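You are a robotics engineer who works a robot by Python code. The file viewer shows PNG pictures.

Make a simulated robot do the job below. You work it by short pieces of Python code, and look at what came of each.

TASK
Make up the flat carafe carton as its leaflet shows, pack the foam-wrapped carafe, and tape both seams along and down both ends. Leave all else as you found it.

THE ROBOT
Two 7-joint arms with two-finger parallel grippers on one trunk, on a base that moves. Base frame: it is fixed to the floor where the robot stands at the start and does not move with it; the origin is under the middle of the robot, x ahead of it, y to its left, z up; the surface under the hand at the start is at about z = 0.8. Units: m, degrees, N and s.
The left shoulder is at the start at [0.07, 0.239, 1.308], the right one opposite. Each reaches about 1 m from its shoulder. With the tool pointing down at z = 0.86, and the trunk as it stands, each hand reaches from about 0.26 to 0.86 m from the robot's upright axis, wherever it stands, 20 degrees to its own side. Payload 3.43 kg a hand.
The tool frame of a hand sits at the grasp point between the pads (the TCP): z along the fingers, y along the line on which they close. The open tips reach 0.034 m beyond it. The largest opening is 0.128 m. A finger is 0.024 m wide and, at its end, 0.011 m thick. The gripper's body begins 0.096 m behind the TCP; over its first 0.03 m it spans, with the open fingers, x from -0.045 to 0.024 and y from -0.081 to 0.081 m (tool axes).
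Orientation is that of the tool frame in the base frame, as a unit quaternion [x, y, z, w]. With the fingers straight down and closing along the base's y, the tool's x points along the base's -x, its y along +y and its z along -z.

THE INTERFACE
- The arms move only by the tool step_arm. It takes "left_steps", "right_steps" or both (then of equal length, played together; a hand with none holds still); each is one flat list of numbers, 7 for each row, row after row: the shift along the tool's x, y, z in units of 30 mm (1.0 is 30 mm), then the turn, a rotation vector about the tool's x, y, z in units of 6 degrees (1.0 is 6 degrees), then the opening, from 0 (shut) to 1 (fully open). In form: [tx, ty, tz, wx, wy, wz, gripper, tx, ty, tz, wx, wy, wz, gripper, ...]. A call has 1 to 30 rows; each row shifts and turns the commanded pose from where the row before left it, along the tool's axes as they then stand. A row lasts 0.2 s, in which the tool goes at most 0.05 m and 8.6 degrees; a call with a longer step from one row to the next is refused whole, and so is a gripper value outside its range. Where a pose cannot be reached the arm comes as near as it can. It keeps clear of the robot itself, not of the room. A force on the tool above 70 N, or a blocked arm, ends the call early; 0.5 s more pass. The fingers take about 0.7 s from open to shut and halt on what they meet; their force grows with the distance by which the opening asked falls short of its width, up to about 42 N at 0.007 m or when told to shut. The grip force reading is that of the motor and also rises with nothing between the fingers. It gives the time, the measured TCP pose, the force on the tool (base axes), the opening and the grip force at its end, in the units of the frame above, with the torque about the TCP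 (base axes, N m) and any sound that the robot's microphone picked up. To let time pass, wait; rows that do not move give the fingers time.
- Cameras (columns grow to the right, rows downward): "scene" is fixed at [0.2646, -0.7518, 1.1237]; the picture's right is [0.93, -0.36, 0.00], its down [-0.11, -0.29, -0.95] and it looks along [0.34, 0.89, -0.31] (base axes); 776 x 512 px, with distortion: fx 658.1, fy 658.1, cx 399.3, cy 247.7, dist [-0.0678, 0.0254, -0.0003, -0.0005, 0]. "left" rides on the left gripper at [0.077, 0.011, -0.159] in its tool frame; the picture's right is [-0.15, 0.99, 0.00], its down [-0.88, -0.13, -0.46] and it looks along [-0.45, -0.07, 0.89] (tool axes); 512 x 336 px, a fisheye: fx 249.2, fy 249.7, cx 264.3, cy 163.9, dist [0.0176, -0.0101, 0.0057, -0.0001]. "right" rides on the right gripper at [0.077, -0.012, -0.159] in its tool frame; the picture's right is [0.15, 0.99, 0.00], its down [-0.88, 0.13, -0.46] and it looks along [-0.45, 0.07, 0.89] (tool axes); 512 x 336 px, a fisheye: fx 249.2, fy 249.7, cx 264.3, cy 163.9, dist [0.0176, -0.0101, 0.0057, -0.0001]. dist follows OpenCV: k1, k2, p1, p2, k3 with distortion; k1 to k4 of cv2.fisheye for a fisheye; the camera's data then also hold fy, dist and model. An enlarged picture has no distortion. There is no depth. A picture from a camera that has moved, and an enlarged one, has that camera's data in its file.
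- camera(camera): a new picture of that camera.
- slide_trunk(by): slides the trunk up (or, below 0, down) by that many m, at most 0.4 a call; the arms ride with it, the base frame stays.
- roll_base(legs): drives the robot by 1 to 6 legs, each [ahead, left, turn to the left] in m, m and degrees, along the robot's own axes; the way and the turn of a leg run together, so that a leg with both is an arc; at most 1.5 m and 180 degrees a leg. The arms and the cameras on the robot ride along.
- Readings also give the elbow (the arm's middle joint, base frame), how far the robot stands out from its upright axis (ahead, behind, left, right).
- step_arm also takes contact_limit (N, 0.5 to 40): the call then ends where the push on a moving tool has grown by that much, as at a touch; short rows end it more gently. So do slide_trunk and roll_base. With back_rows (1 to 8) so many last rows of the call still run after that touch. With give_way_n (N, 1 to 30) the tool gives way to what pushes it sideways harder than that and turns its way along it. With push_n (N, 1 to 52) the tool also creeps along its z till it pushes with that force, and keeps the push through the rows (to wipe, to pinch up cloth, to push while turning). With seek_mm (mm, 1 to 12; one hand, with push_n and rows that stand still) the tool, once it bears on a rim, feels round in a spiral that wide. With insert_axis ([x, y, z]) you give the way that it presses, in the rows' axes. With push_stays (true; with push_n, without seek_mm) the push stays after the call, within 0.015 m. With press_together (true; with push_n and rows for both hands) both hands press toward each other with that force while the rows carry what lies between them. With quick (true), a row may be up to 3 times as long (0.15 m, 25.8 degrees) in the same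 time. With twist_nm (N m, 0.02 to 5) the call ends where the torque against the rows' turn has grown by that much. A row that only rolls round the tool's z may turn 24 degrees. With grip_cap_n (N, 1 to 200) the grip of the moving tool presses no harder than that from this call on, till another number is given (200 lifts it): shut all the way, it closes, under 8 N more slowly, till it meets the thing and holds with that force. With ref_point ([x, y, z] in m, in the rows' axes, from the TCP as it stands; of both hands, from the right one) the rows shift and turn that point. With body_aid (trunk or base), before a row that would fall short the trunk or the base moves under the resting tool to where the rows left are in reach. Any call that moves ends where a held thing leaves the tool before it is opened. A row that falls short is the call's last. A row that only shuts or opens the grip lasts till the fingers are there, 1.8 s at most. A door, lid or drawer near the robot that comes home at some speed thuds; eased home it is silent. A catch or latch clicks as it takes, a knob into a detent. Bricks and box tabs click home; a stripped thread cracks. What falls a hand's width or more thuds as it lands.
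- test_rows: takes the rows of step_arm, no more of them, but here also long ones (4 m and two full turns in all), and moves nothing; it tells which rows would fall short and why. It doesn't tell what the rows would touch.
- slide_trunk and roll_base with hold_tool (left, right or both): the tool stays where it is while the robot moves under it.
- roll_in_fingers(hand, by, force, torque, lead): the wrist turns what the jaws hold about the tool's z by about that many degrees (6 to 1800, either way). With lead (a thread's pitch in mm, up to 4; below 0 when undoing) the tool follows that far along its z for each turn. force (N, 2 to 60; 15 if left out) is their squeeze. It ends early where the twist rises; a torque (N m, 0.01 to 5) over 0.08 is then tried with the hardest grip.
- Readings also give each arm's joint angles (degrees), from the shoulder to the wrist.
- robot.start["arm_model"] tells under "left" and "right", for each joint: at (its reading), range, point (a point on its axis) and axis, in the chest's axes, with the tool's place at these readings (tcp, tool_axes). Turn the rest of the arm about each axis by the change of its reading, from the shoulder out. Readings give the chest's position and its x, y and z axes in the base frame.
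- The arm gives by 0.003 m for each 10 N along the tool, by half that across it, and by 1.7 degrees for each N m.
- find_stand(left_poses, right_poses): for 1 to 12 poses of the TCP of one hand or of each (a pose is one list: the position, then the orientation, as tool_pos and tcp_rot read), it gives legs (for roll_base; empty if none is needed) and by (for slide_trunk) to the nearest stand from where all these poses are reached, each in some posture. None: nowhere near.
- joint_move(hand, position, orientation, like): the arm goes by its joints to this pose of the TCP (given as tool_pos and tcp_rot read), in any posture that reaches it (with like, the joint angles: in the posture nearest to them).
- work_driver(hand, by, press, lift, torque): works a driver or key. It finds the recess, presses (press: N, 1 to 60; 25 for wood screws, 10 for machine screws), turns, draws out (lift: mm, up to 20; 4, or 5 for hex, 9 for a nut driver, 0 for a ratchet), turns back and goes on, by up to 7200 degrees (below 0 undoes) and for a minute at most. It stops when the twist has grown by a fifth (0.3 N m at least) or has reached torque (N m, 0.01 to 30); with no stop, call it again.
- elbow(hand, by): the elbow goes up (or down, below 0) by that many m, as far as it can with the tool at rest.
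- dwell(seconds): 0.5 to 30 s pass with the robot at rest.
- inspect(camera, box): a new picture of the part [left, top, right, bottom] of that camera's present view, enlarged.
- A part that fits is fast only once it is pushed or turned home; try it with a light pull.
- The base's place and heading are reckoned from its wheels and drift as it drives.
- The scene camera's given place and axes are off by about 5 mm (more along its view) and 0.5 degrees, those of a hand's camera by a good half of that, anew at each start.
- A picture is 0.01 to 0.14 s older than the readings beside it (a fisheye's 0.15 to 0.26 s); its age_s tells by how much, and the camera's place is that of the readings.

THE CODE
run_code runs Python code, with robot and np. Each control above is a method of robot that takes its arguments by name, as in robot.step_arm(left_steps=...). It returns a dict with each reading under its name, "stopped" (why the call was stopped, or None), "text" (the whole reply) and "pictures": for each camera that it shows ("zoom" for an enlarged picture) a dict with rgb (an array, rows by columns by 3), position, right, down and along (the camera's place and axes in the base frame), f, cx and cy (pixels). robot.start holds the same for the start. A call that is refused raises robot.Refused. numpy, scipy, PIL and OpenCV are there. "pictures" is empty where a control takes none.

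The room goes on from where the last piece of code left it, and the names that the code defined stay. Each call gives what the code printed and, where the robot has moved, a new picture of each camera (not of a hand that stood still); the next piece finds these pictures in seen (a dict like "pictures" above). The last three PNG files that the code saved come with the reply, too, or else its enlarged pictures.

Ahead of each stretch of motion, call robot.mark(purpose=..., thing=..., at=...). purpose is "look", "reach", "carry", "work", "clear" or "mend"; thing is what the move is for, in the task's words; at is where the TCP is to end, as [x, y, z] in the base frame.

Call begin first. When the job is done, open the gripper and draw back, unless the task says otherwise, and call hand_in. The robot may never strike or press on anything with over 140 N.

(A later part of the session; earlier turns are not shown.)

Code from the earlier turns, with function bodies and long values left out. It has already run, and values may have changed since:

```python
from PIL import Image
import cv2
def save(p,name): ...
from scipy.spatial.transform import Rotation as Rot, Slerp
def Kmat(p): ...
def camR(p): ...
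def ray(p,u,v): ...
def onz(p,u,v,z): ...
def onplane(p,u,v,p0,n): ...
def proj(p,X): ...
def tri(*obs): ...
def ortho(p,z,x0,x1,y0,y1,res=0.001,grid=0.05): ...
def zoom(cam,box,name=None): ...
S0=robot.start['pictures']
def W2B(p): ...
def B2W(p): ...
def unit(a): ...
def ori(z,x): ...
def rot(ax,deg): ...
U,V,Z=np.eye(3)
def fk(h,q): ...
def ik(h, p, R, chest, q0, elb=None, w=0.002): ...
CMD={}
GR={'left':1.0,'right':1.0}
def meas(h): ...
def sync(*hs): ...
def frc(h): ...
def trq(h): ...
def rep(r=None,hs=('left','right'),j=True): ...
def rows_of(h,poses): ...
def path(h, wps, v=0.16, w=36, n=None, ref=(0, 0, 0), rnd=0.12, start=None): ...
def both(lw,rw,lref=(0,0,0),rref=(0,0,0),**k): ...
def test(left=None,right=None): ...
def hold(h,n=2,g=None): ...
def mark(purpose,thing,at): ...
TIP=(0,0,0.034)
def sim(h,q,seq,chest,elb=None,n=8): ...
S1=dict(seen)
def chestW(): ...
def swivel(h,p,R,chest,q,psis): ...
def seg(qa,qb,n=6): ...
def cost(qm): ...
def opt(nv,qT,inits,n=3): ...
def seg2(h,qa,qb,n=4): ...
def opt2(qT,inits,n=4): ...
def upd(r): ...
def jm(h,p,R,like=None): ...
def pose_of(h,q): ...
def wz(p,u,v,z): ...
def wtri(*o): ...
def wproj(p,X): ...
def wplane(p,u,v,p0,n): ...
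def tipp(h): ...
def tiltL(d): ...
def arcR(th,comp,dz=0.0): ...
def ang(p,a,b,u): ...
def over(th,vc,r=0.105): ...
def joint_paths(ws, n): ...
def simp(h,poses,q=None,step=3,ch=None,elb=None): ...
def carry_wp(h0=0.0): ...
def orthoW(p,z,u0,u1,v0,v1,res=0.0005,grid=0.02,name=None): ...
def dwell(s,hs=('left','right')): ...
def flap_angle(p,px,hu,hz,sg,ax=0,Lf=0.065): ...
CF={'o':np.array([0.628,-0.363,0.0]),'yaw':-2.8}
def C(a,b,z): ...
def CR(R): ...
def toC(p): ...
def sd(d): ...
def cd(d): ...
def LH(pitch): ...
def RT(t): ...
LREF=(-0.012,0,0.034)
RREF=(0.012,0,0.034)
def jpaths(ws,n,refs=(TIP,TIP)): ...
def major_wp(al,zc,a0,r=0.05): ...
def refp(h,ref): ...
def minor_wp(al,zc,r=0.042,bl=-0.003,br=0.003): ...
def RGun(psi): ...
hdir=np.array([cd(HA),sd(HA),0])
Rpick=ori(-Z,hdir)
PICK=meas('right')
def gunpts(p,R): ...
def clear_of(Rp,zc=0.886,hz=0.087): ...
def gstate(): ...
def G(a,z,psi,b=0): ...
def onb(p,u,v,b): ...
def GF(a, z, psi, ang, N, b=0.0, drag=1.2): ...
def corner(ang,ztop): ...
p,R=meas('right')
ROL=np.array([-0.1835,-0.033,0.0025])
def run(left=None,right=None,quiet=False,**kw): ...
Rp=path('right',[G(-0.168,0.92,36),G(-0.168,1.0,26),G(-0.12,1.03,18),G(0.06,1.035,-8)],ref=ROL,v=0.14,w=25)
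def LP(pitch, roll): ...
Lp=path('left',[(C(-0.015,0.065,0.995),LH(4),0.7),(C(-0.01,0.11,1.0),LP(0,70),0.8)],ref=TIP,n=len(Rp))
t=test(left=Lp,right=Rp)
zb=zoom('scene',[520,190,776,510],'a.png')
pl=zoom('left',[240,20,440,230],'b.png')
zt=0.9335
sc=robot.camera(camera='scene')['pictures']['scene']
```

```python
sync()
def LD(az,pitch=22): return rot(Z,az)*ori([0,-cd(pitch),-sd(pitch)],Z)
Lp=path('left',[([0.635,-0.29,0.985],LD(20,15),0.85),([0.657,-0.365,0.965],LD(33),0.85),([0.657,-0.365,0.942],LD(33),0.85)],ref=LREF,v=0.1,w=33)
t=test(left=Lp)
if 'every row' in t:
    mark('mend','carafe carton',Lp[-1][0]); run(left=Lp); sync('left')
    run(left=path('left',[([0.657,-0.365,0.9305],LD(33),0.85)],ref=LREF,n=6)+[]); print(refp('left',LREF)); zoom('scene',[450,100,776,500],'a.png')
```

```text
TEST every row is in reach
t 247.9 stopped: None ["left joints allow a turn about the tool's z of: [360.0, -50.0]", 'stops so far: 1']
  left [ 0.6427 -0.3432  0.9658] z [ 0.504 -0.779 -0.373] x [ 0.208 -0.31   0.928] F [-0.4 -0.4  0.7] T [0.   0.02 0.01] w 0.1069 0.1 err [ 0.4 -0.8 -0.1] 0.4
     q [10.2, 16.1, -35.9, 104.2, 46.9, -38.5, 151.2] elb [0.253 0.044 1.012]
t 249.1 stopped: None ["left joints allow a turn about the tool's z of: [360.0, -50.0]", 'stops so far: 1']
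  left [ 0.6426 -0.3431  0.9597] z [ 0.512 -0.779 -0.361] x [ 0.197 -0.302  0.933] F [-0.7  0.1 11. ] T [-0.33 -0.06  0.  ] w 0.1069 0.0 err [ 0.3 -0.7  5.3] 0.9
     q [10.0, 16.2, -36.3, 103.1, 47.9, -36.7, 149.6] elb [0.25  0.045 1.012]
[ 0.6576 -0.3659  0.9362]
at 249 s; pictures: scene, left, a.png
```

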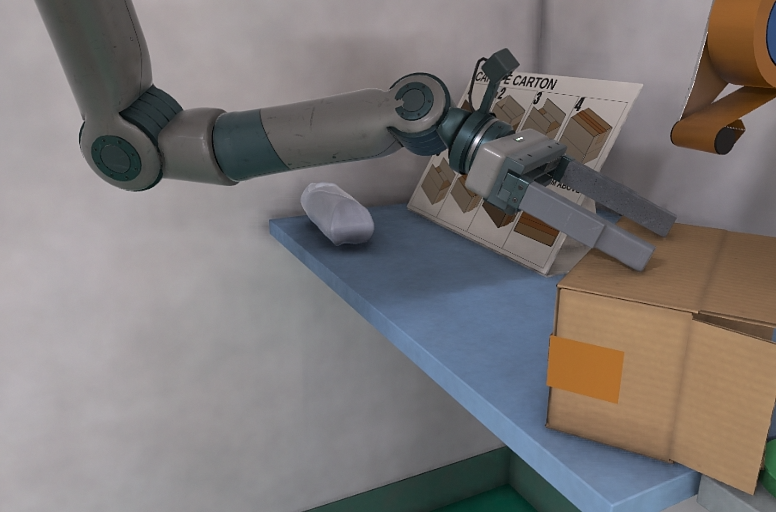

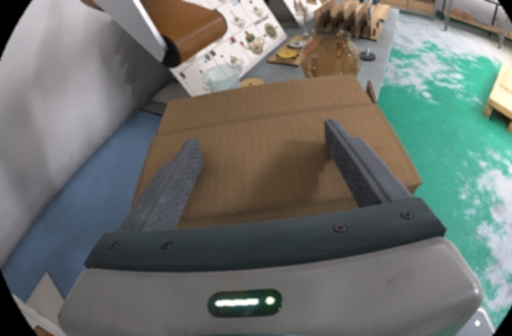

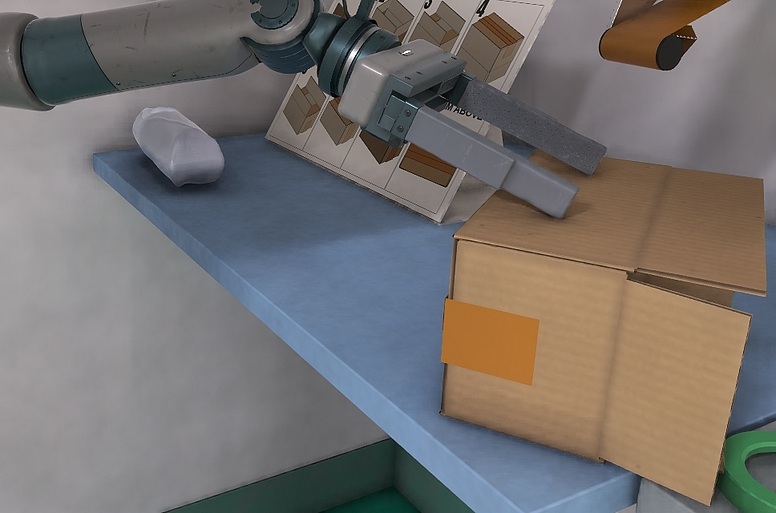

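```python
Lp=path('left',[([0.657,-0.365,0.942],LD(33),None),([0.678,-0.398,0.942],LD(33),1.0),([0.678,-0.398,0.933],LD(33),1.0)],ref=LREF,v=0.06)
mark('mend','carafe carton',[0.61,-0.34,0.96]); run(left=Lp)
Lp=path('left',[([0.660,-0.380,0.933],LD(27),None),([0.640,-0.372,0.933],LD(12),None)],ref=LREF,v=0.04,w=15); run(left=Lp); zoom('scene',[450,100,776,500],'a.png');
```

```text
t 251.0 stopped: None ["left joints allow a turn about the tool's z of: [360.0, -50.0]", 'stops so far: 1']
  left [ 0.6642 -0.3765  0.9604] z [ 0.511 -0.779 -0.363] x [ 0.198 -0.303  0.932] F [-0.6 -0.   6.2] T [-0.18 -0.05  0.03] w 0.1259 0.0 err [ 0.9 -1.2  3.5] 0.8
     q [12.9, 11.9, -37.3, 98.7, 45.6, -37.1, 150.2] elb [0.271 0.014 1.013]
t 253.5 stopped: None ["left joints allow a turn about the tool's z of: [290.0, -50.0]", 'stops so far: 1']
  left [ 0.6359 -0.3477  0.9601] z [ 0.197 -0.91  -0.366] x [ 0.076 -0.358  0.931] F [ 0.8  0.4 10.5] T [-0.29  0.09  0.  ] w 0.1259 0.1 err [ 1.5 -2.2  3.2] 0.6
     q [22.5, 22.7, -45.7, 93.9, 83.2, -42.0, 122.7] elb [0.327 0.089 1.056]
at 253 s; pictures: scene, left, a.png
```

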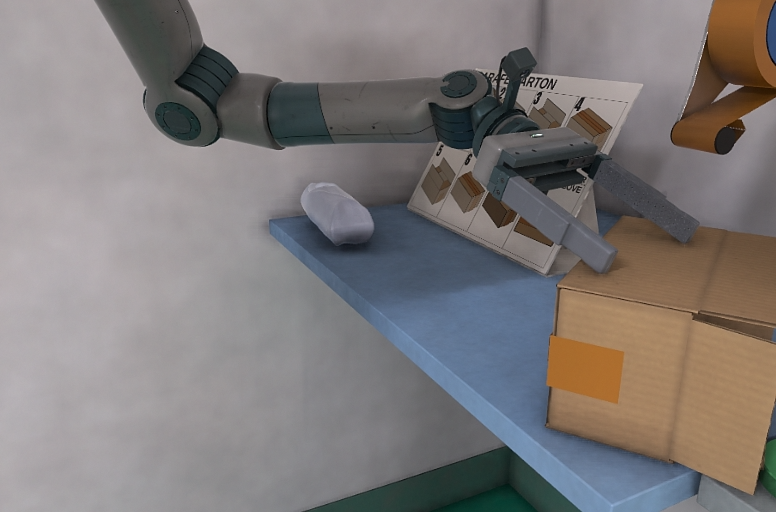

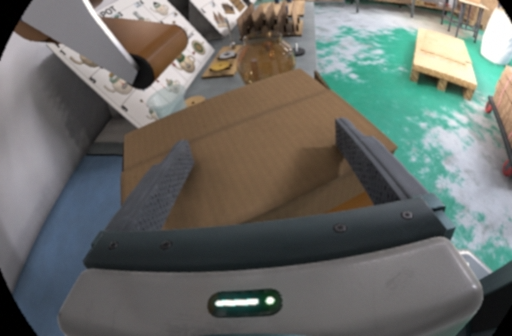

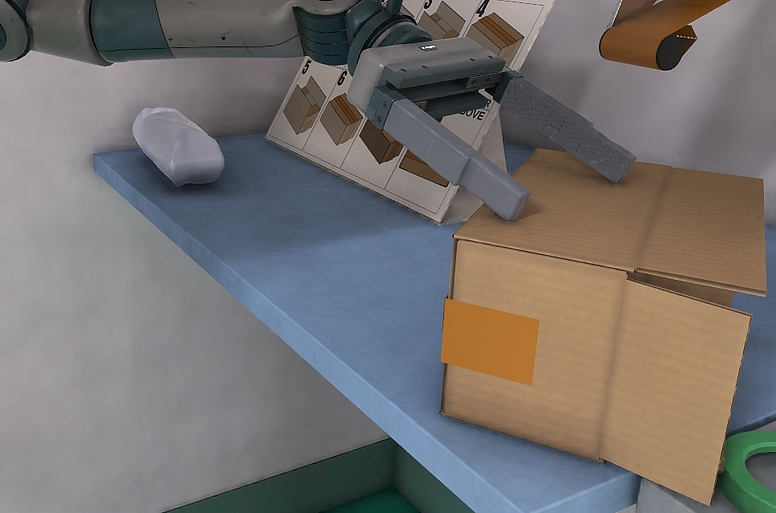

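```python
sync()
Lp=path('left',[([0.638,-0.365,0.975],LD(12),1.0),([0.54,-0.13,1.06],LD(5,45),1.0)],ref=LREF,v=0.13)
PARK=PICK[0]+hdir*0.02
off=np.array([0.145,0.02,-0.11]); tgt=np.array([PARK[0],PARK[1],1.0])-off
Rp=path('right',[([0.79,-0.30,1.17],ori([0.2,0.72,-0.62],[0.85,0.1,0.5]),0),(tgt,Rpick,0)],w=32)
Lp=path('left',[([0.638,-0.365,0.985],LD(12),1.0),([0.52,-0.11,1.06],LD(5,45),1.0)],ref=LREF,n=len(Rp)-6); Lp+=Lp[-1:]*6
print(len(Rp),min(gunpts(p,R)[:,2].min() for p,R,_ in Rp),min(np.linalg.norm(gunpts(p,R)-(l[0]+l[1].apply([0,s,0])),axis=1).min() for (p,R,_),l in zip(Rp,Lp) for s in (-0.07,0.07)))
t=test(left=Lp,right=Rp)
```

```text
21 1.0257451972738858 0.03198351089100049
TEST every row is in reach
at 253 s; pictures: scene
```

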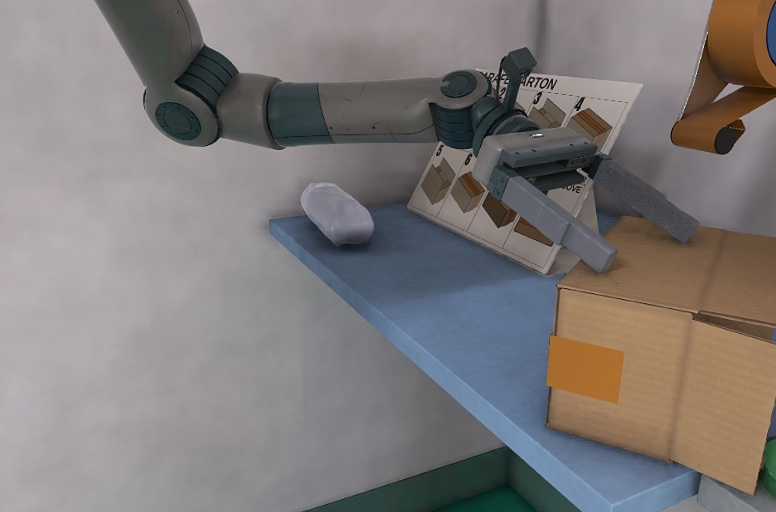

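```python
Rp=hold('right',5)+Rp
Lp=path('left',[([0.636,-0.36,0.958],LD(12),1.0),([0.59,-0.25,0.98],LD(9,30),1.0),([0.51,-0.11,1.06],LD(5,45),1.0)],ref=LREF,n=15); Lp+=Lp[-1:]*(len(Rp)-15)
mark('carry','tape gun',PARK); r=run(left=Lp,right=Rp); assert not r['stopped']
r=upd(robot.slide_trunk(by=-0.12)); assert not r['stopped'],r['text']
r=upd(robot.roll_base(legs=[[0.145,0.02,0]])); rep(); print(r['robot x, y, heading'],chestW())
```

```text
t 259.2 stopped: None ["left joints allow a turn about the tool's z of: [310.0, -30.0]", "right joints allow a turn about the tool's z of: [130.0, -210.0]", 'stops so far: 1']
  left [ 0.5064 -0.0916  1.0919] z [ 0.061 -0.697 -0.714] x [ 0.059 -0.712  0.7  ] F [-0.5  0.4  0.2] T [-0.02  0.03  0.  ] w 0.1259 0.1 err [-2.3  2.9 -0.6] 0.6
     q [22.5, 63.1, -36.6, 130.1, 89.5, -60.7, 141.4] elb [0.257 0.318 1.232]
  right [ 0.7931 -0.2208  1.1109] z [ 0.008 -0.001 -1.   ] x [0.955 0.296 0.007] F [ 0.2 -0.1 -4.6] T [ 0.18 -0.25 -0.01] w 0.022 41.7 err [1.9 2.1 0.9] 0.5
     q [81.0, -2.0, -83.6, 55.5, -101.7, 89.8, 39.8] elb [ 0.574 -0.489  1.356]
Traceback (most recent call last):
  File "code109", line 5, in <module>
    r=upd(robot.slide_trunk(by=-0.12)); assert not r['stopped'],r['text']
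                                               ^^^^^^^^^^^^^^^^
AssertionError: time_s: 260.8
left_tool_pos: [0.5135, -0.0423, 1.0226]
left_tcp_rot: [0.711, -0.593, 0.291, 0.241]
left_force: [0.4, 0.2, 0.3]
left_wrist_torque: [-0.01, 0.01, 0.02]
left_grip_width: 0.1259
left_gripper_force: 0.0
left_joint angles: [23.0, 63.7, -37.6, 130.1, 89.7, -59.9, 141.2]
left_elbow: [0.2255, 0.3432, 1.169]
right_tool_pos: [0.8101, -0.1441, 1.0423]
right_tcp_rot: [0.98, 0.197, 0.002, -0.001]
right_force: [0.5, 0.2, -4.4]
right_wrist_torque: [0.2, -0.18, -0.01]
right_grip_width: 0.022
right_gripper_force: 41.5
right_joint angles: [81.5, -2.3, -84.8, 54.7, -100.3, 89.2, 39.5]
right_elbow: [0.618, -0.4262, 1.2893]
the left forearm leant on something, up to 33 N
trunk travel left (down, up): [-0.835, 0.105]
robot x, y, heading: [0.1097, -0.2858, 5.5]
stands out: [0.804, 0.299, 0.7, 0.301]
chest position: [0.116, -0.2852, 1.3494]
chest axes: [[0.9953, 0.0963, -0.004], [-0.0963, 0.9954, -0.0003], [0.0039, 0.0007, 1.0]]
stops so far: 2
stopped: the arm was blocked (no touch is felt but through what it carries); the commanded pose is now the measured one
at 261 s; pictures: scene, right, left
```

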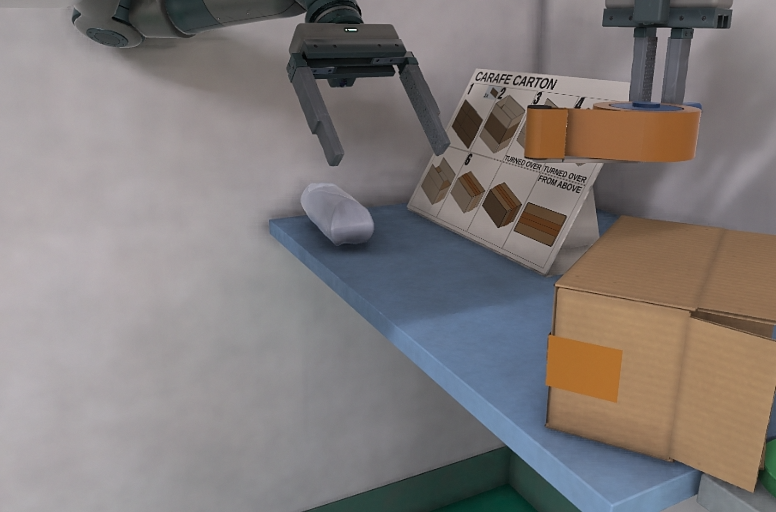

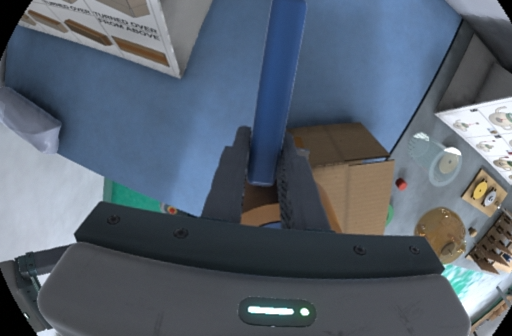

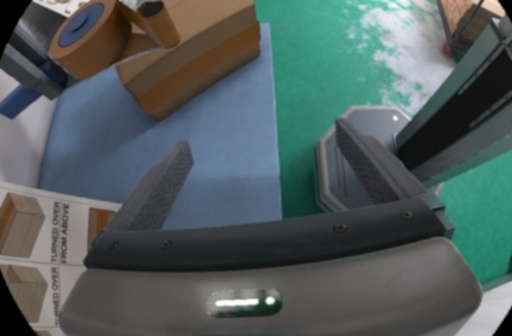

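```python
mark('mend','left arm clear of the wall',meas('left')[0])
r=upd(robot.elbow(hand='left',by=-0.17)); rep(); print(chestW())
```

```text
t 262.6 stopped: None ['the left forearm leant on something, up to 9 N', 'stops so far: 2']
  left [ 0.5057 -0.0913  1.0209] z [ 0.063 -0.698 -0.713] x [ 0.06  -0.711  0.701] F [-0.5  0.  -0.2] T [-0.01 -0.01  0.01] w 0.1259 0.0 err [0. 0. 0.] 0.0
     q [7.4, 32.7, 0.1, 130.1, 81.0, -99.7, 137.9] elb [0.235 0.174 0.997]
  right [ 0.7929 -0.2206  1.0416] z [ 0.002  0.    -1.   ] x [0.955 0.296 0.002] F [ 0.   1.1 -3.5] T [ 0.14 -0.21  0.02] w 0.022 42.1 err [0. 0. 0.] 0.0
     q [81.5, -2.4, -84.9, 54.5, -100.3, 89.2, 39.4] elb [ 0.574 -0.483  1.289]
[ 0.0889 -0.2945  1.3495]
at 263 s; pictures: scene
```

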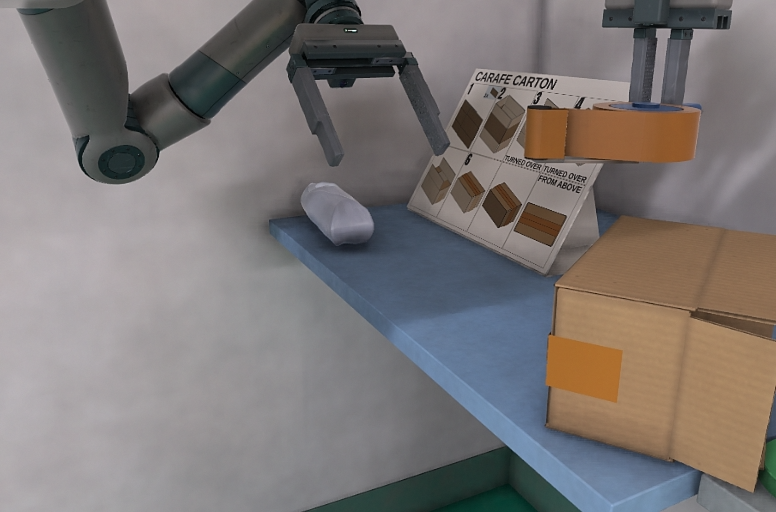

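```python
zoom('right',[280,100,410,240],'a.png'); zoom('left',[100,0,280,140],'b.png')
mark('carry','tape gun',PARK)
r=upd(robot.slide_trunk(by=-0.045)); assert not r['stopped'],r['text']
r=upd(robot.roll_base(legs=[[0.145,0.0,0]])); rep(); print(r['robot x, y, heading'],chestW())
prF=zoom('right',[270,130,420,260],'c.png')
Rp=path('right',[(PARK+[0,0,0.08],Rpick,0),(PARK+[0,0,0.008],Rpick,0)],v=0.12); test(right=Rp+[(PARK,Rpick,0)])
```

```text
t 266.2 stopped: None ['stops so far: 2']
  left [ 0.6507 -0.0922  0.9779] z [ 0.06  -0.696 -0.716] x [ 0.058 -0.713  0.698] F [-0.1  0.7 -0.9] T [0.03 0.01 0.  ] w 0.1259 0.1 err [0. 0. 0.] 0.0
     q [7.6, 32.5, 0.1, 130.1, 80.9, -100.1, 138.0] elb [0.379 0.172 0.953]
  right [ 0.9377 -0.2206  0.9967] z [ 0.002  0.    -1.   ] x [0.955 0.296 0.002] F [ 0.3 -0.  -4.1] T [ 0.15 -0.22  0.03] w 0.022 41.6 err [0. 0. 0.] 0.0
     q [81.9, -2.3, -85.6, 54.6, -99.6, 88.8, 39.4] elb [ 0.719 -0.483  1.248]
[0.2523, -0.2706, 5.4] [ 0.2323 -0.2928  1.3042]
TEST every row is in reach
at 266 s; pictures: scene, right, left, a.png, b.png, c.png
```

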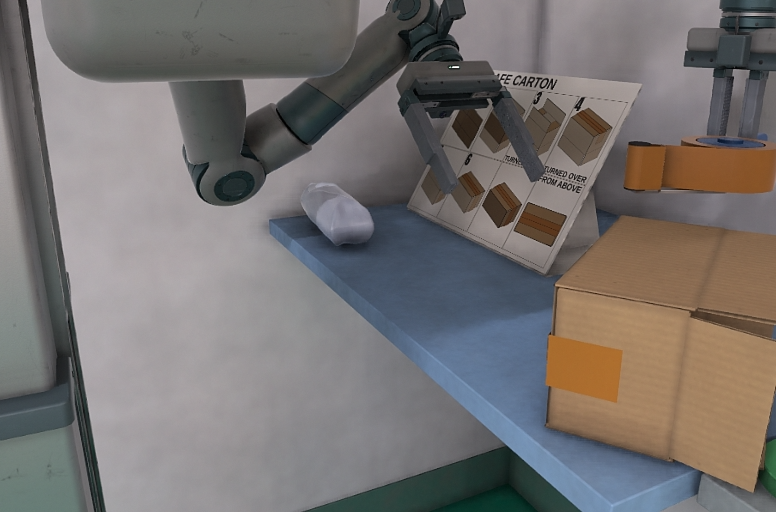

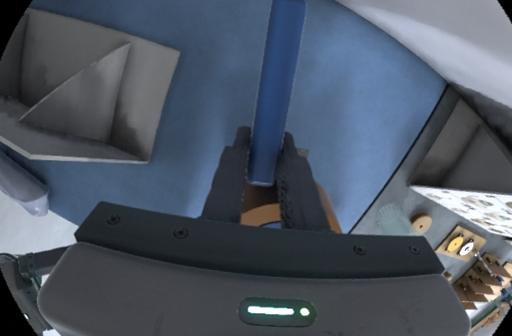

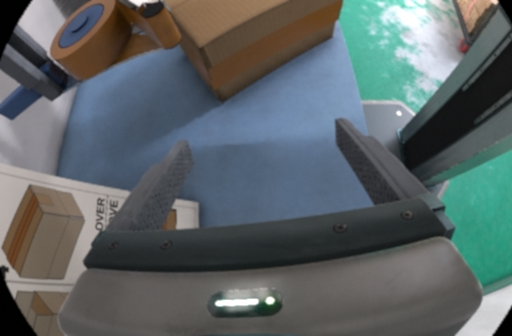

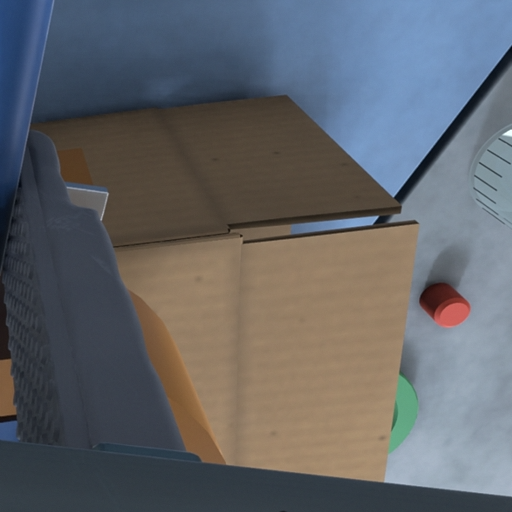

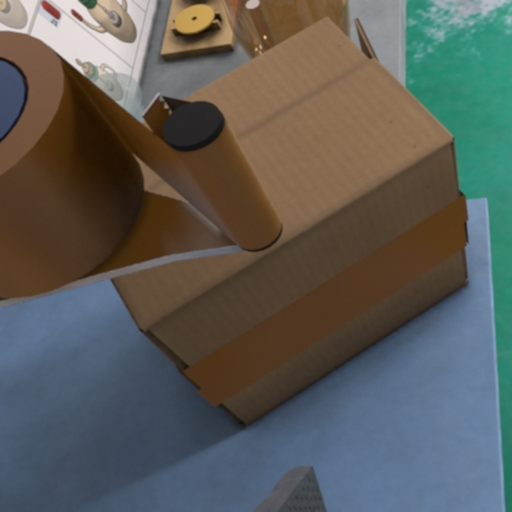

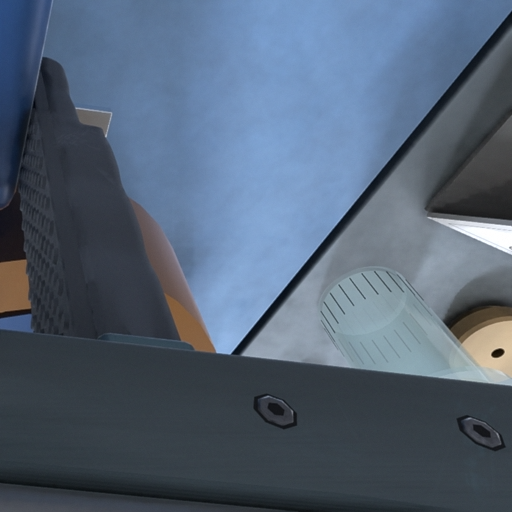

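```python
mark('carry','tape gun',PARK); r=run(right=Rp); assert not r['stopped']
sync('right'); r=run(right=path('right',[(PARK-[0,0,0.003],Rpick,0)],v=0.012),contact_limit=4); sync('right')
```

```text
t 269.2 stopped: None ["right joints allow a turn about the tool's z of: [140.0, -200.0]", 'stops so far: 2']
  right [ 0.9356 -0.204   0.8441] z [ 0.002  0.    -1.   ] x [0.955 0.296 0.002] F [ 0.5 -0.3 -4.8] T [ 0.14 -0.23  0.  ] w 0.022 42.3 err [-0.6 -1.1 -0.9] 0.1
     q [70.9, -10.2, -90.4, 36.5, -104.1, 76.5, 31.2] elb [ 0.69  -0.428  1.17 ]
t 271.2 stopped: stopped in row 7 (right hand): the force on the tool changed by as much as was asked; the commanded pose now lies on the row's line, as far along as the tool got ["right joints allow a turn about the tool's z of: [140.0, -200.0]", 'stops so far: 2', "stopped in row 7 (right hand): the force on the tool changed by as much as was asked; the commanded pose now lies on the row's line, as far along as the tool got"]
  right [ 0.937  -0.2013  0.8381] z [-0.002 -0.    -1.   ] x [ 0.955  0.296 -0.002] F [ 0.7  0.8 -4. ] T [ 0.15 -0.22  0.01] w 0.022 42.1 err [0.8 1.6 4.1] 0.1
     q [70.5, -11.4, -90.4, 33.7, -103.9, 75.8, 29.6] elb [ 0.688 -0.42   1.164]
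at 271 s; pictures: scene, right
```

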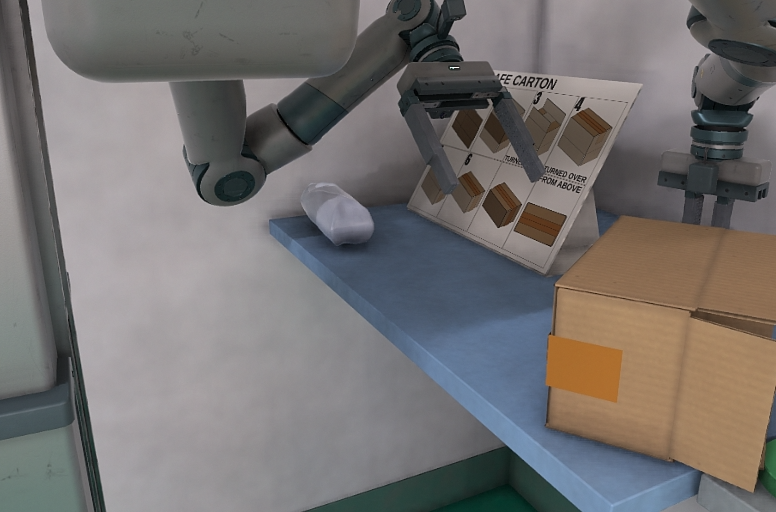

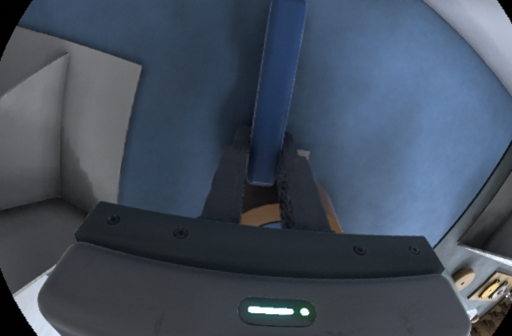

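```python
PARKED=meas('right')
mark('clear','tape gun',PARKED[0]+[0,-0.1,0.22])
Rp=hold('right',3,0.33)+path('right',[(PARKED[0]+[0,0,0.08],Rpick,0.33),([0.90,-0.30,1.05],ori(-Z,[0.6,0.8,0]),0.33)],v=0.14,start=(*CMD['right'],0.33))
r=run(right=Rp,quiet=True); assert not r['stopped']
mark('reach','carafe carton',[0.66,-0.476,0.9345])
r=upd(robot.roll_base(legs=[[-0.16,-0.01,0]])); rep(); print(r['robot x, y, heading'],chestW())
pr=robot.camera(camera='right')['pictures']['right']; orthoW(pr,0.936,0.48,0.88,-0.58,-0.22,name='a.png')
Kc=np.array([0.691,-0.407,0.9345]); eA=33.0
def plan_right(Kc,eA,gam=60,e0=-0.035,d0=0.024):
    e=np.array([cd(eA),sd(eA),0]); d=np.array([sd(eA),-cd(eA),0]); t=sd(gam)*e-cd(gam)*d; n=-cd(gam)*e-sd(gam)*d
    Rg=ori(t,n); tip=Kc+e0*e+d0*d; Rf=Rot.from_matrix(np.array([U,Z,V]).T@np.array([e,d,Z]))
    return e,d,t,Rg,tip,Rf
e_,d_,t_,Rg2,tip2,Rf2=plan_right(Kc,eA); print(np.linalg.det(np.array([U,Z,V]).T@np.array([e_,d_,Z])))
P=path('right',[(tip2-t_*0.125+[0,0,0.07],Slerp([0,1],Rot.concatenate([CMD['right'][1],Rg2]))(0.85),0.25),(tip2-t_*0.125,Rg2,0.25),(tip2,Rg2,0.2),([0.62,-0.36,1.0],Slerp([0,1],Rot.concatenate([Rg2,Rf2*Rg2]))(0.5),0),([0.60,-0.289,0.935],Rf2*Rg2,0)],ref=TIP)
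simp('right',P,step=4); test(right=P)
```

```text
t 277.8 stopped: None ['stops so far: 2']
  left [ 0.4914 -0.103   0.9768] z [ 0.058 -0.697 -0.715] x [ 0.058 -0.712  0.7  ] F [ 1.1 -0.5  0. ] T [ 0.02  0.02 -0.04] w 0.1259 0.2 err [0. 0. 0.] 0.0
     q [7.6, 32.5, 0.1, 129.9, 80.9, -100.0, 137.9] elb [0.22  0.165 0.952]
  right [ 0.7402 -0.3139  1.0481] z [-0.002 -0.001 -1.   ] x [ 0.6    0.8   -0.002] F [0.  0.  0.1] T [0.   0.   0.02] w 0.0421 0.0 err [0. 0. 0.] 0.0
     q [86.0, 12.4, -85.9, 77.5, -94.7, 92.1, 11.6] elb [ 0.564 -0.605  1.278]
[0.0995, -0.2946, 4.9] [ 0.073  -0.3042  1.3046]
0.9999999999999999
0 [ 85.  14. -86.  79. -96.  91.  11.] 0.0 [ 0.56 -0.61  1.28] [ 0.73 -0.32  1.28]
4 [  83.   32.  -88.  111. -116.   78.   10.] 0.0 [ 0.51 -0.74  1.26] [ 0.61 -0.42  1.26]
8 [  74.   53.  -90.  130. -142.   58.   -0.] 0.0 [ 0.41 -0.86  1.23] [ 0.51 -0.54  1.2 ]
12 [  49.   71.  -77.  129. -164.   21.  -16.] 0.0 [ 0.27 -0.94  1.2 ] [ 0.46 -0.67  1.12]
16 [  24.   72.  -61.  109. -164.  -25.  -43.] 0.0 [ 0.22 -0.94  1.17] [ 0.47 -0.78  1.01]
20 [  35.   59.  -74.   94. -164.  -37.  -53.] 0.0 [ 0.29 -0.89  1.11] [ 0.53 -0.73  0.93]
24 [  38.   57.  -72.  112. -164.   -5.  -63.] 0.0 [ 0.3  -0.89  1.11] [ 0.51 -0.64  1.01]
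28 [  33.   47.  -59.  135. -164.   50.  -84.] 0.0 [ 0.32 -0.84  1.05] [ 0.44 -0.53  1.11]
30 [   3.    0.  -15.  138. -164.   83. -149.] 0.8 [ 0.19 -0.54  0.88] [ 0.42 -0.47  1.12]
31 [  -3.  -13.   -5.  137. -164.   82. -172.] 3.8 [ 0.15 -0.44  0.89] [ 0.41 -0.47  1.1 ]
32 [  -4.   -9.   -8.  136. -164.   78. -172.] 6.8 [ 0.14 -0.47  0.88] [ 0.41 -0.47  1.09]
33 [  -4.   -5.  -11.  135. -164.   75. -172.] 9.9 [ 0.14 -0.5   0.88] [ 0.41 -0.47  1.08]
34 [  -4.   -1.  -14.  134. -164.   72. -172.] 13.0 [ 0.14 -0.53  0.88] [ 0.41 -0.47  1.07]
35 [  -3.    2.  -16.  133. -164.   71. -172.] 15.5 [ 0.15 -0.55  0.88] [ 0.42 -0.47  1.07]
36 [  -2.    3.  -17.  133. -164.   70. -172.] 16.5 [ 0.15 -0.56  0.88] [ 0.42 -0.47  1.07]
TEST right hand would fall short: row 25, 26, 27, 28, 29, 30 (row 25: joint 5 at its end (1 is at the shoulder); short by 0.006 m and 3.0 degrees; another posture of the arm reaches the last pose; with body_aid the robot looks for a place from which the rows are in reach)
at 278 s; pictures: scene, right, left, a.png
```

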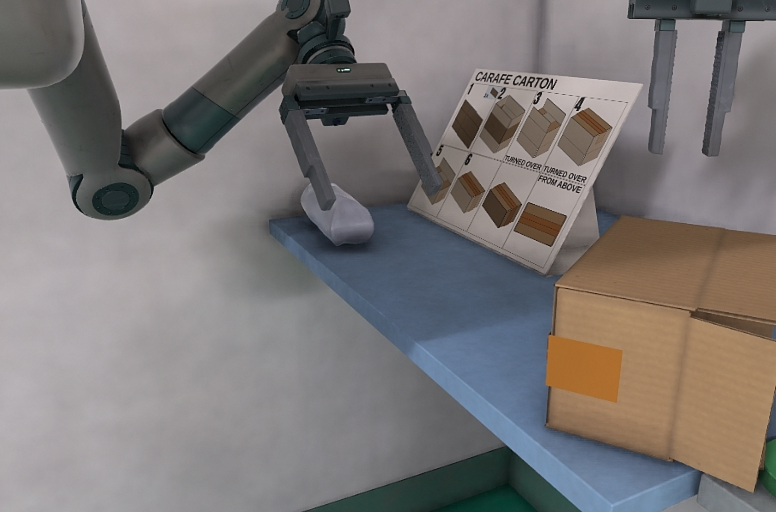

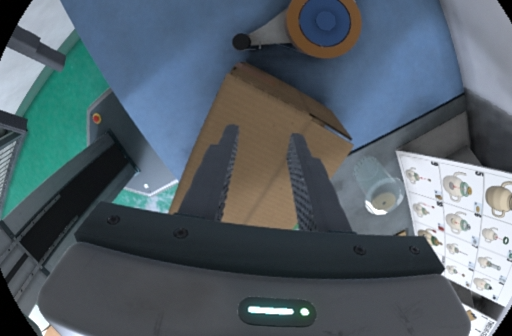

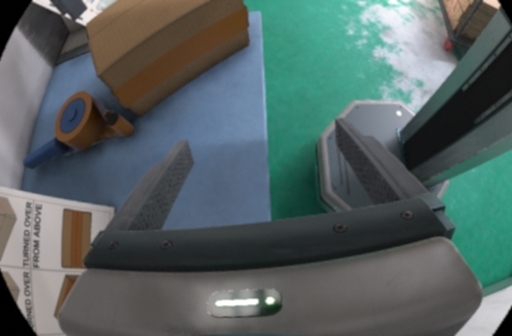

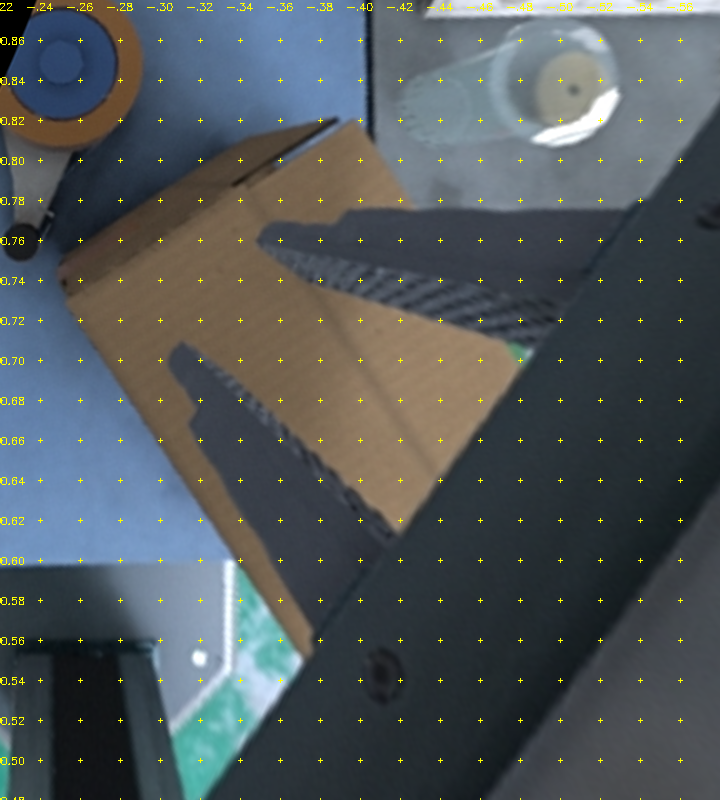

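```python
Kc=np.array([0.688,-0.410,0.9345]); eA=33.5
e_,d_,t_,Rg2,tip2,Rf2=plan_right(Kc,eA)
tail=[(tip2,Rg2,0.2),([0.63,-0.37,1.0],Slerp([0,1],Rot.concatenate([Rg2,Rf2*Rg2]))(0.5),0),([0.60,-0.289,0.935],Rf2*Rg2,0)]
for nm,via in [('A',[([0.68,-0.42,1.04],ori([0.1,0.6,-0.8],[1,0,0]),0.25),([0.63,-0.54,1.03],ori([0.35,0.85,-0.35],[0.1,-0.3,-1]),0.25)])]:
    P0=path('right',via+[(tip2-t_*0.125+[0,0,0.05],Rg2,0.25),(tip2-t_*0.125,Rg2,0.25)],ref=TIP); P=P0+path('right',tail,ref=TIP,start=P0[-1])
    print(len(P0)); simp('right',P,step=4); test(right=P)
```

```text
41
0 [ 85.  13. -86.  77. -94.  91.  12.] 0.0 [ 0.56 -0.61  1.27] [ 0.74 -0.32  1.28]
4 [ 80.  28. -78.  89. -89.  84.  31.] 0.0 [ 0.53 -0.71  1.25] [ 0.72 -0.44  1.28]
8 [ 72.  43. -71. 102. -85.  70.  49.] 0.0 [ 0.46 -0.81  1.21] [ 0.67 -0.55  1.26]
12 [ 65.  52. -66. 105. -76.  61.  63.] 0.0 [ 0.4  -0.86  1.2 ] [ 0.65 -0.63  1.23]
16 [ 57.  60. -64. 105. -64.  52.  74.] 0.0 [ 0.35 -0.9   1.19] [ 0.62 -0.7   1.19]
20 [ 49.  67. -62. 108. -51.  41.  85.] 0.0 [ 0.29 -0.93  1.19] [ 0.58 -0.75  1.15]
24 [ 41.  72. -61. 109. -36.  33.  94.] 0.0 [ 0.25 -0.94  1.2 ] [ 0.54 -0.78  1.12]
28 [ 37.  71. -61. 104. -21.  38. 104.] 0.0 [ 0.25 -0.94  1.18] [ 0.54 -0.8   1.08]
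32 [ 34.  70. -62. 100.  -7.  41. 116.] 0.0 [ 0.25 -0.93  1.17] [ 0.53 -0.8   1.03]
36 [ 30.  69. -64. 100.   6.  41. 129.] 0.0 [ 0.24 -0.93  1.16] [ 0.51 -0.8   1.  ]
40 [ 27.  65. -66.  93.  11.  45. 131.] 0.0 [ 0.24 -0.92  1.13] [ 0.5  -0.8   0.93]
44 [ 32.  57. -67.  94.   9.  35. 133.] 0.0 [ 0.29 -0.88  1.09] [ 0.54 -0.72  0.93]
48 [ 40.  58. -73. 114.   3.   0. 128.] 0.0 [ 0.31 -0.89  1.12] [ 0.51 -0.64  1.02]
52 [ 54.  51. -84. 135.   6. -48. 116.] 0.0 [ 0.38 -0.86  1.14] [ 0.45 -0.53  1.12]
56 [ 55.  30. -92. 136.  -2. -91. 105.] 0.0 [ 0.45 -0.73  1.08] [ 0.4  -0.4   1.11]
60 [  54.   13. -100.  126.   -9. -114.   97.] 0.0 [ 0.48 -0.61  1.05] [ 0.37 -0.29  1.07]
TEST every row is in reach
at 278 s; pictures: scene
```

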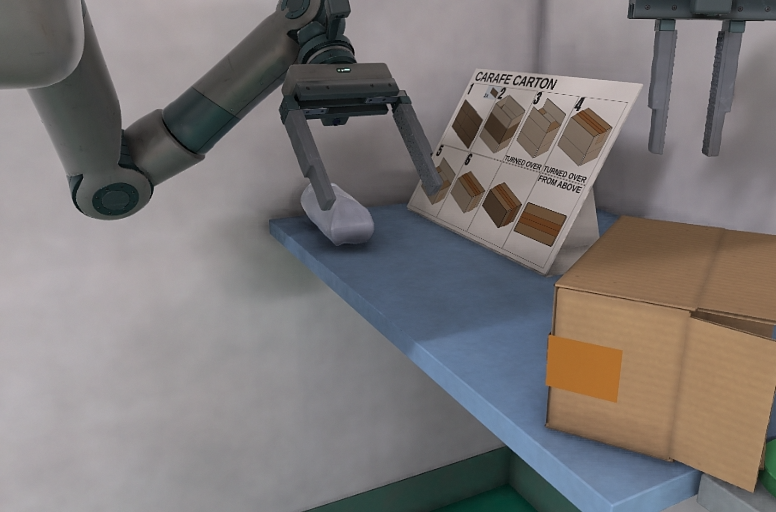

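```python
def handpts(p,R,g,h='right'):
    w=g*0.064; X=[[x,s*y,z] for x in(-.012,.012) for s in(-1,1) for y,z in((w,0.034),(w+.011,0.034),(w+.017,-0.006),(w+.017,-0.05),(w,-0.02),(w,-0.06))]
    X+=[[x,y,z] for x in(-.028,.028) for y in(-.072,-.035,0,.035,.072) for z in(-.096,-.125,-.15)]+[[-.045,y,z] for y in(-.02,.02) for z in(-.10,-.14)]
    X+=[[x,y,z] for x in(.06,.108) for y in(-.03,.03) for z in(-.15,-.195)]+[[.05*cd(a),.05*sd(a),z] for a in range(0,360,45) for z in(-.2,-.236,-.28)]
    return R.apply(np.array(X))+p
def pot_clear(X):
    r=np.hypot(X[:,0]-0.705,X[:,1]+0.70)-0.062; dz=X[:,2]-0.935
    return min(np.hypot(np.maximum(r,0),np.maximum(dz,0)).min(),np.linalg.norm(X-[0.70,-0.61,0.895],axis=1).min()-0.015)
P0=path('right',via+[(tip2-t_*0.135+[0,0,0.05],Rg2,0.25),(tip2-t_*0.135,Rg2,0.25)],ref=TIP,w=40)
print(len(P0),min(pot_clear(handpts(*a)) for a in P0),pot_clear(handpts(tip2-t_*0.034,Rg2,0.25)))
def box_clear(X):
    Y=(X-Kc)@np.array([e_,d_,Z]).T-[-0.008,-0.02,-0.066]; return np.linalg.norm(np.maximum(np.abs(Y)-[0.134,0.087,0.068],0),axis=1).min()
print(min(box_clear(handpts(*a)) for a in P0))
mark('reach','carafe carton',tip2-t_*0.034); run(right=P0); pr=zoom('right',[110,0,400,230],'a.png')
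```

```text
38 0.02992841029307971 0.032521015842373435
0.021266506562505966
t 287.3 stopped: None ["right joints allow a turn about the tool's z of: [50.0, -360.0]", 'stops so far: 2']
  right [ 0.5967 -0.6001  0.9359] z [0.444 0.896 0.005] x [-0.896  0.444 -0.005] F [ 0.2 -0.1  1.3] T [-0.   -0.02 -0.01] w 0.033 0.1 err [0.1 0.5 1.4] 0.4
     q [24.2, 65.7, -62.6, 93.6, 9.4, 45.5, 131.7] elb [ 0.234 -0.925  1.126]
at 287 s; pictures: scene, right, a.png
```

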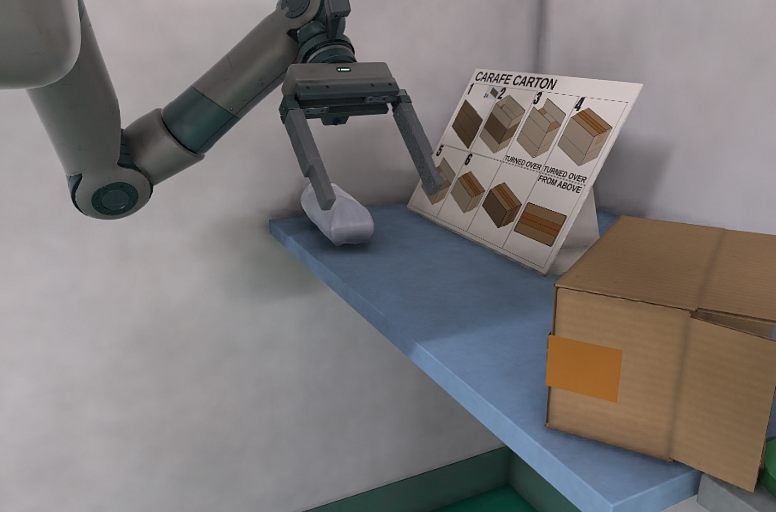

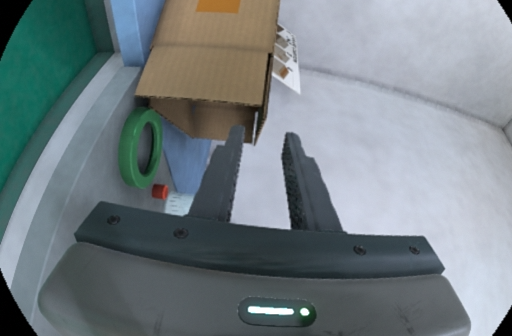

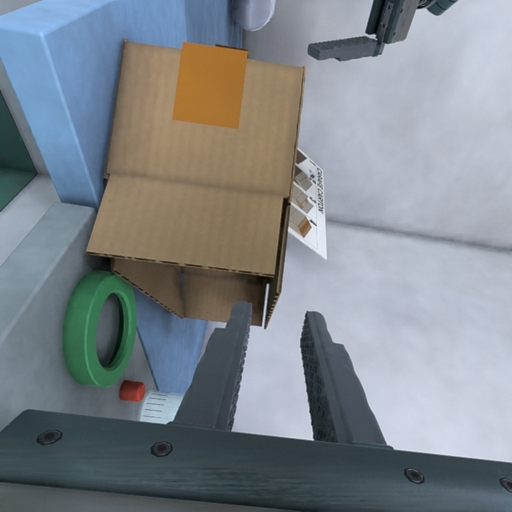

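```python
zb=zoom('scene',[520,190,776,510],'a.png')
me=wtri((zb,738,238),(pr,274,276)); mc=wtri((zb,755,211),(pr,280,290)); print(me,mc)
n_=Rg2.apply(U); print('minor edge off the tool line',(me[0]-tip2)@n_,'along',(me[0]-tip2)@t_,'major corner',(mc[0]-tip2)@n_,(mc[0]-tip2)@t_)
```

```text
(array([ 0.6056, -0.5348,  0.9279]), array([0.0001, 0.0001])) (array([ 0.6231, -0.5292,  0.9345]), array([0.0004, 0.0004]))
minor edge off the tool line 0.021341714010729085 along -0.10614361899572564 major corner 0.008179070436108635 -0.0933235248413326
at 287 s; pictures: a.png
```

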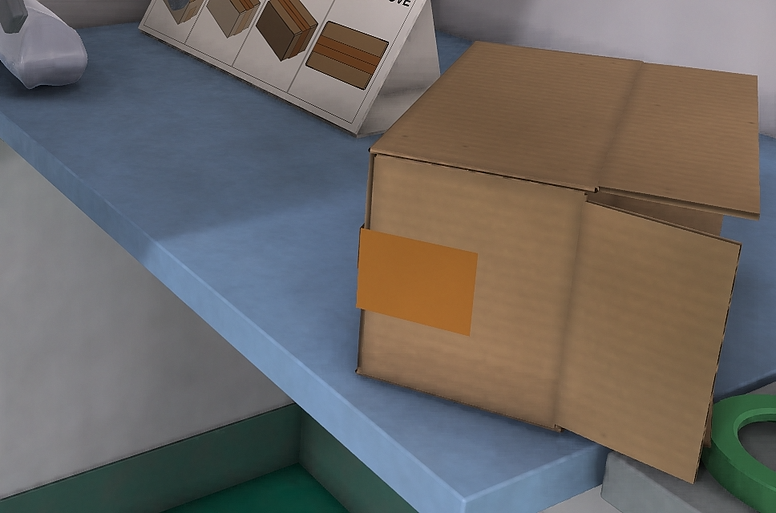

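```python
import inspect as _i
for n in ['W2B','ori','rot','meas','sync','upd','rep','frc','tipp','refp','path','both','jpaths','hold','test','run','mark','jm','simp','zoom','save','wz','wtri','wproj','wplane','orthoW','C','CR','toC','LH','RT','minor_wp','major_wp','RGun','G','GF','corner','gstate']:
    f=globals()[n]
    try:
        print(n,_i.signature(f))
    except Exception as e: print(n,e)
print(TIP,LREF,RREF,CF,tip2,t_,e_,d_,Kc)
print(Rg2.as_matrix() if hasattr(Rg2,'as_matrix') else Rg2)
print(Rf2.as_rotvec(degrees=True))
p=robot.camera(camera='scene')['pictures']['scene']; save(p['rgb'],'s.png') if True else None
pr=robot.camera(camera='right')['pictures']['right']; save(pr['rgb'],'r.png')
pl=robot.camera(camera='left')['pictures']['left']; save(pl['rgb'],'l.png')
```

```text
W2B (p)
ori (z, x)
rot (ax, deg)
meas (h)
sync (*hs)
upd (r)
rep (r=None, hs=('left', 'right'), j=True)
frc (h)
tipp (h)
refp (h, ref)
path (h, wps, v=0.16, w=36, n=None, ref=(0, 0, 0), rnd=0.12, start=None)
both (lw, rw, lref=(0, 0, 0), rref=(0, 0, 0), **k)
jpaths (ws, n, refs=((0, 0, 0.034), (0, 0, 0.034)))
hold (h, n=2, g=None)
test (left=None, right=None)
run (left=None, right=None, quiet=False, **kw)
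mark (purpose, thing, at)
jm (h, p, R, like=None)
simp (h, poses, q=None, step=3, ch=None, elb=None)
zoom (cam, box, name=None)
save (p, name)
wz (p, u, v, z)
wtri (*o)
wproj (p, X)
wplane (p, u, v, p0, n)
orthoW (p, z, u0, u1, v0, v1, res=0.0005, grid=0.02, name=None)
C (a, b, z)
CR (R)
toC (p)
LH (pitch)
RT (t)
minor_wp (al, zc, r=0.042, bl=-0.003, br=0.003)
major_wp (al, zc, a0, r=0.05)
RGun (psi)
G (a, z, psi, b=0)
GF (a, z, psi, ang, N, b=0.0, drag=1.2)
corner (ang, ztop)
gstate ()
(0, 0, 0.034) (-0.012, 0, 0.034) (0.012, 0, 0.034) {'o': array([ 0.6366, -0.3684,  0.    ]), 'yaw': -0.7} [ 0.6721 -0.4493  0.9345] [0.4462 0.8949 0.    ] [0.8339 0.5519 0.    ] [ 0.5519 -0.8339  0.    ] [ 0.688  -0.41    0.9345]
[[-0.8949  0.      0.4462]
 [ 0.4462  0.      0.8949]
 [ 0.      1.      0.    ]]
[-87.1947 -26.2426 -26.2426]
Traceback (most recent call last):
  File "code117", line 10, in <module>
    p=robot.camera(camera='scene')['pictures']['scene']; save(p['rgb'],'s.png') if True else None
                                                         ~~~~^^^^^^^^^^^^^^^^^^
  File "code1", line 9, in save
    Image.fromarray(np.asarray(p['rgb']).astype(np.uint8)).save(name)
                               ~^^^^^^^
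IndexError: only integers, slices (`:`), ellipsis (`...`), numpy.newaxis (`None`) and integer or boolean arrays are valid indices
at 287 s; pictures: none, as the robot has not moved
```

```python
p=robot.camera(camera='scene')['pictures']['scene']; save(p,'s.png')
pr=robot.camera(camera='right')['pictures']['right']; save(pr,'r.png')
pl=robot.camera(camera='left')['pictures']['left']; save(pl,'l.png')
rep()
print(CMD, GR)
```

```text
t 287.3 stopped: None ["right joints allow a turn about the tool's z of: [50.0, -360.0]", 'stops so far: 2']
  left [ 0.4923 -0.1045  0.9774] z [ 0.06  -0.697 -0.714] x [ 0.057 -0.712  0.7  ] F [0.2 0.2 0.2] T [ 0.    0.02 -0.01] w 0.1259 0.1 err [ 0.9 -1.5  0.6] 0.2
     q [7.7, 32.5, 0.0, 129.7, 80.9, -100.1, 137.8] elb [0.222 0.161 0.951]
  right [ 0.5967 -0.6001  0.9359] z [0.444 0.896 0.005] x [-0.896  0.444 -0.005] F [ 0.2 -0.1  1.3] T [-0.   -0.02 -0.01] w 0.033 0.1 err [0.1 0.5 1.4] 0.4
     q [24.2, 65.7, -62.6, 93.6, 9.4, 45.5, 131.7] elb [ 0.234 -0.925  1.126]
{'left': (array([ 0.4914, -0.103 ,  0.9768]), Rotation.from_matrix(array([[ 0.0578, -0.9967,  0.0578],
                            [-0.7122, -0.0817, -0.6972],
                            [ 0.6996, -0.0009, -0.7146]]))), 'right': (array([ 0.5967, -0.6006,  0.9345]), Rotation.from_matrix(array([[-0.8949,  0.    ,  0.4462],
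                            [ 0.4462,  0.    ,  0.8949],
                            [ 0.    ,  1.    , -0.    ]])))} {'left': np.float64(1.0000000000000004), 'right': np.float64(0.24999999999999994)}
at 287 s; pictures: s.png, r.png, l.png
```

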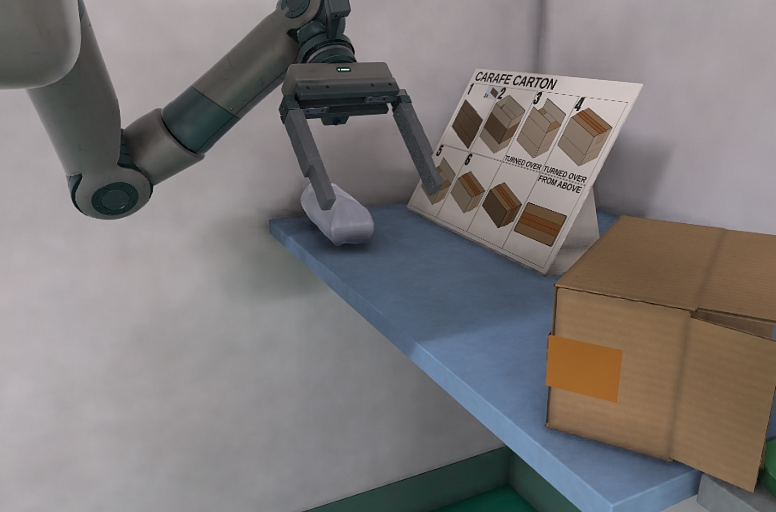

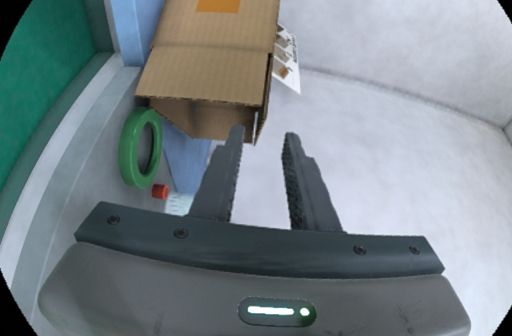

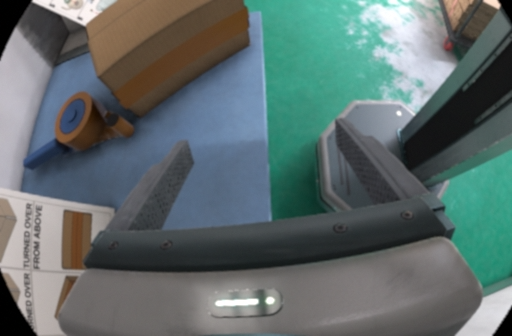

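```python
mark('mend','carton',tip2-0.034*t_)
rows=path('right',[(tip2,Rg2,0.25)],v=0.09,ref=TIP)
r=run(right=rows)
pr=robot.camera(camera='right')['pictures']['right']; save(pr,'r.png')
```

```text
t 289.8 stopped: None ["right joints allow a turn about the tool's z of: [70.0, -360.0]", 'stops so far: 2']
  right [ 0.6567 -0.4778  0.9352] z [0.444 0.896 0.005] x [-0.896  0.444 -0.005] F [0.7 0.6 0.4] T [ 0.    0.03 -0.02] w 0.033 0.0 err [-0.2  1.9  0.7] 0.4
     q [32.4, 53.2, -66.2, 94.6, 5.8, 31.0, 134.5] elb [ 0.298 -0.869  1.075]
at 290 s; pictures: scene, right, r.png
```

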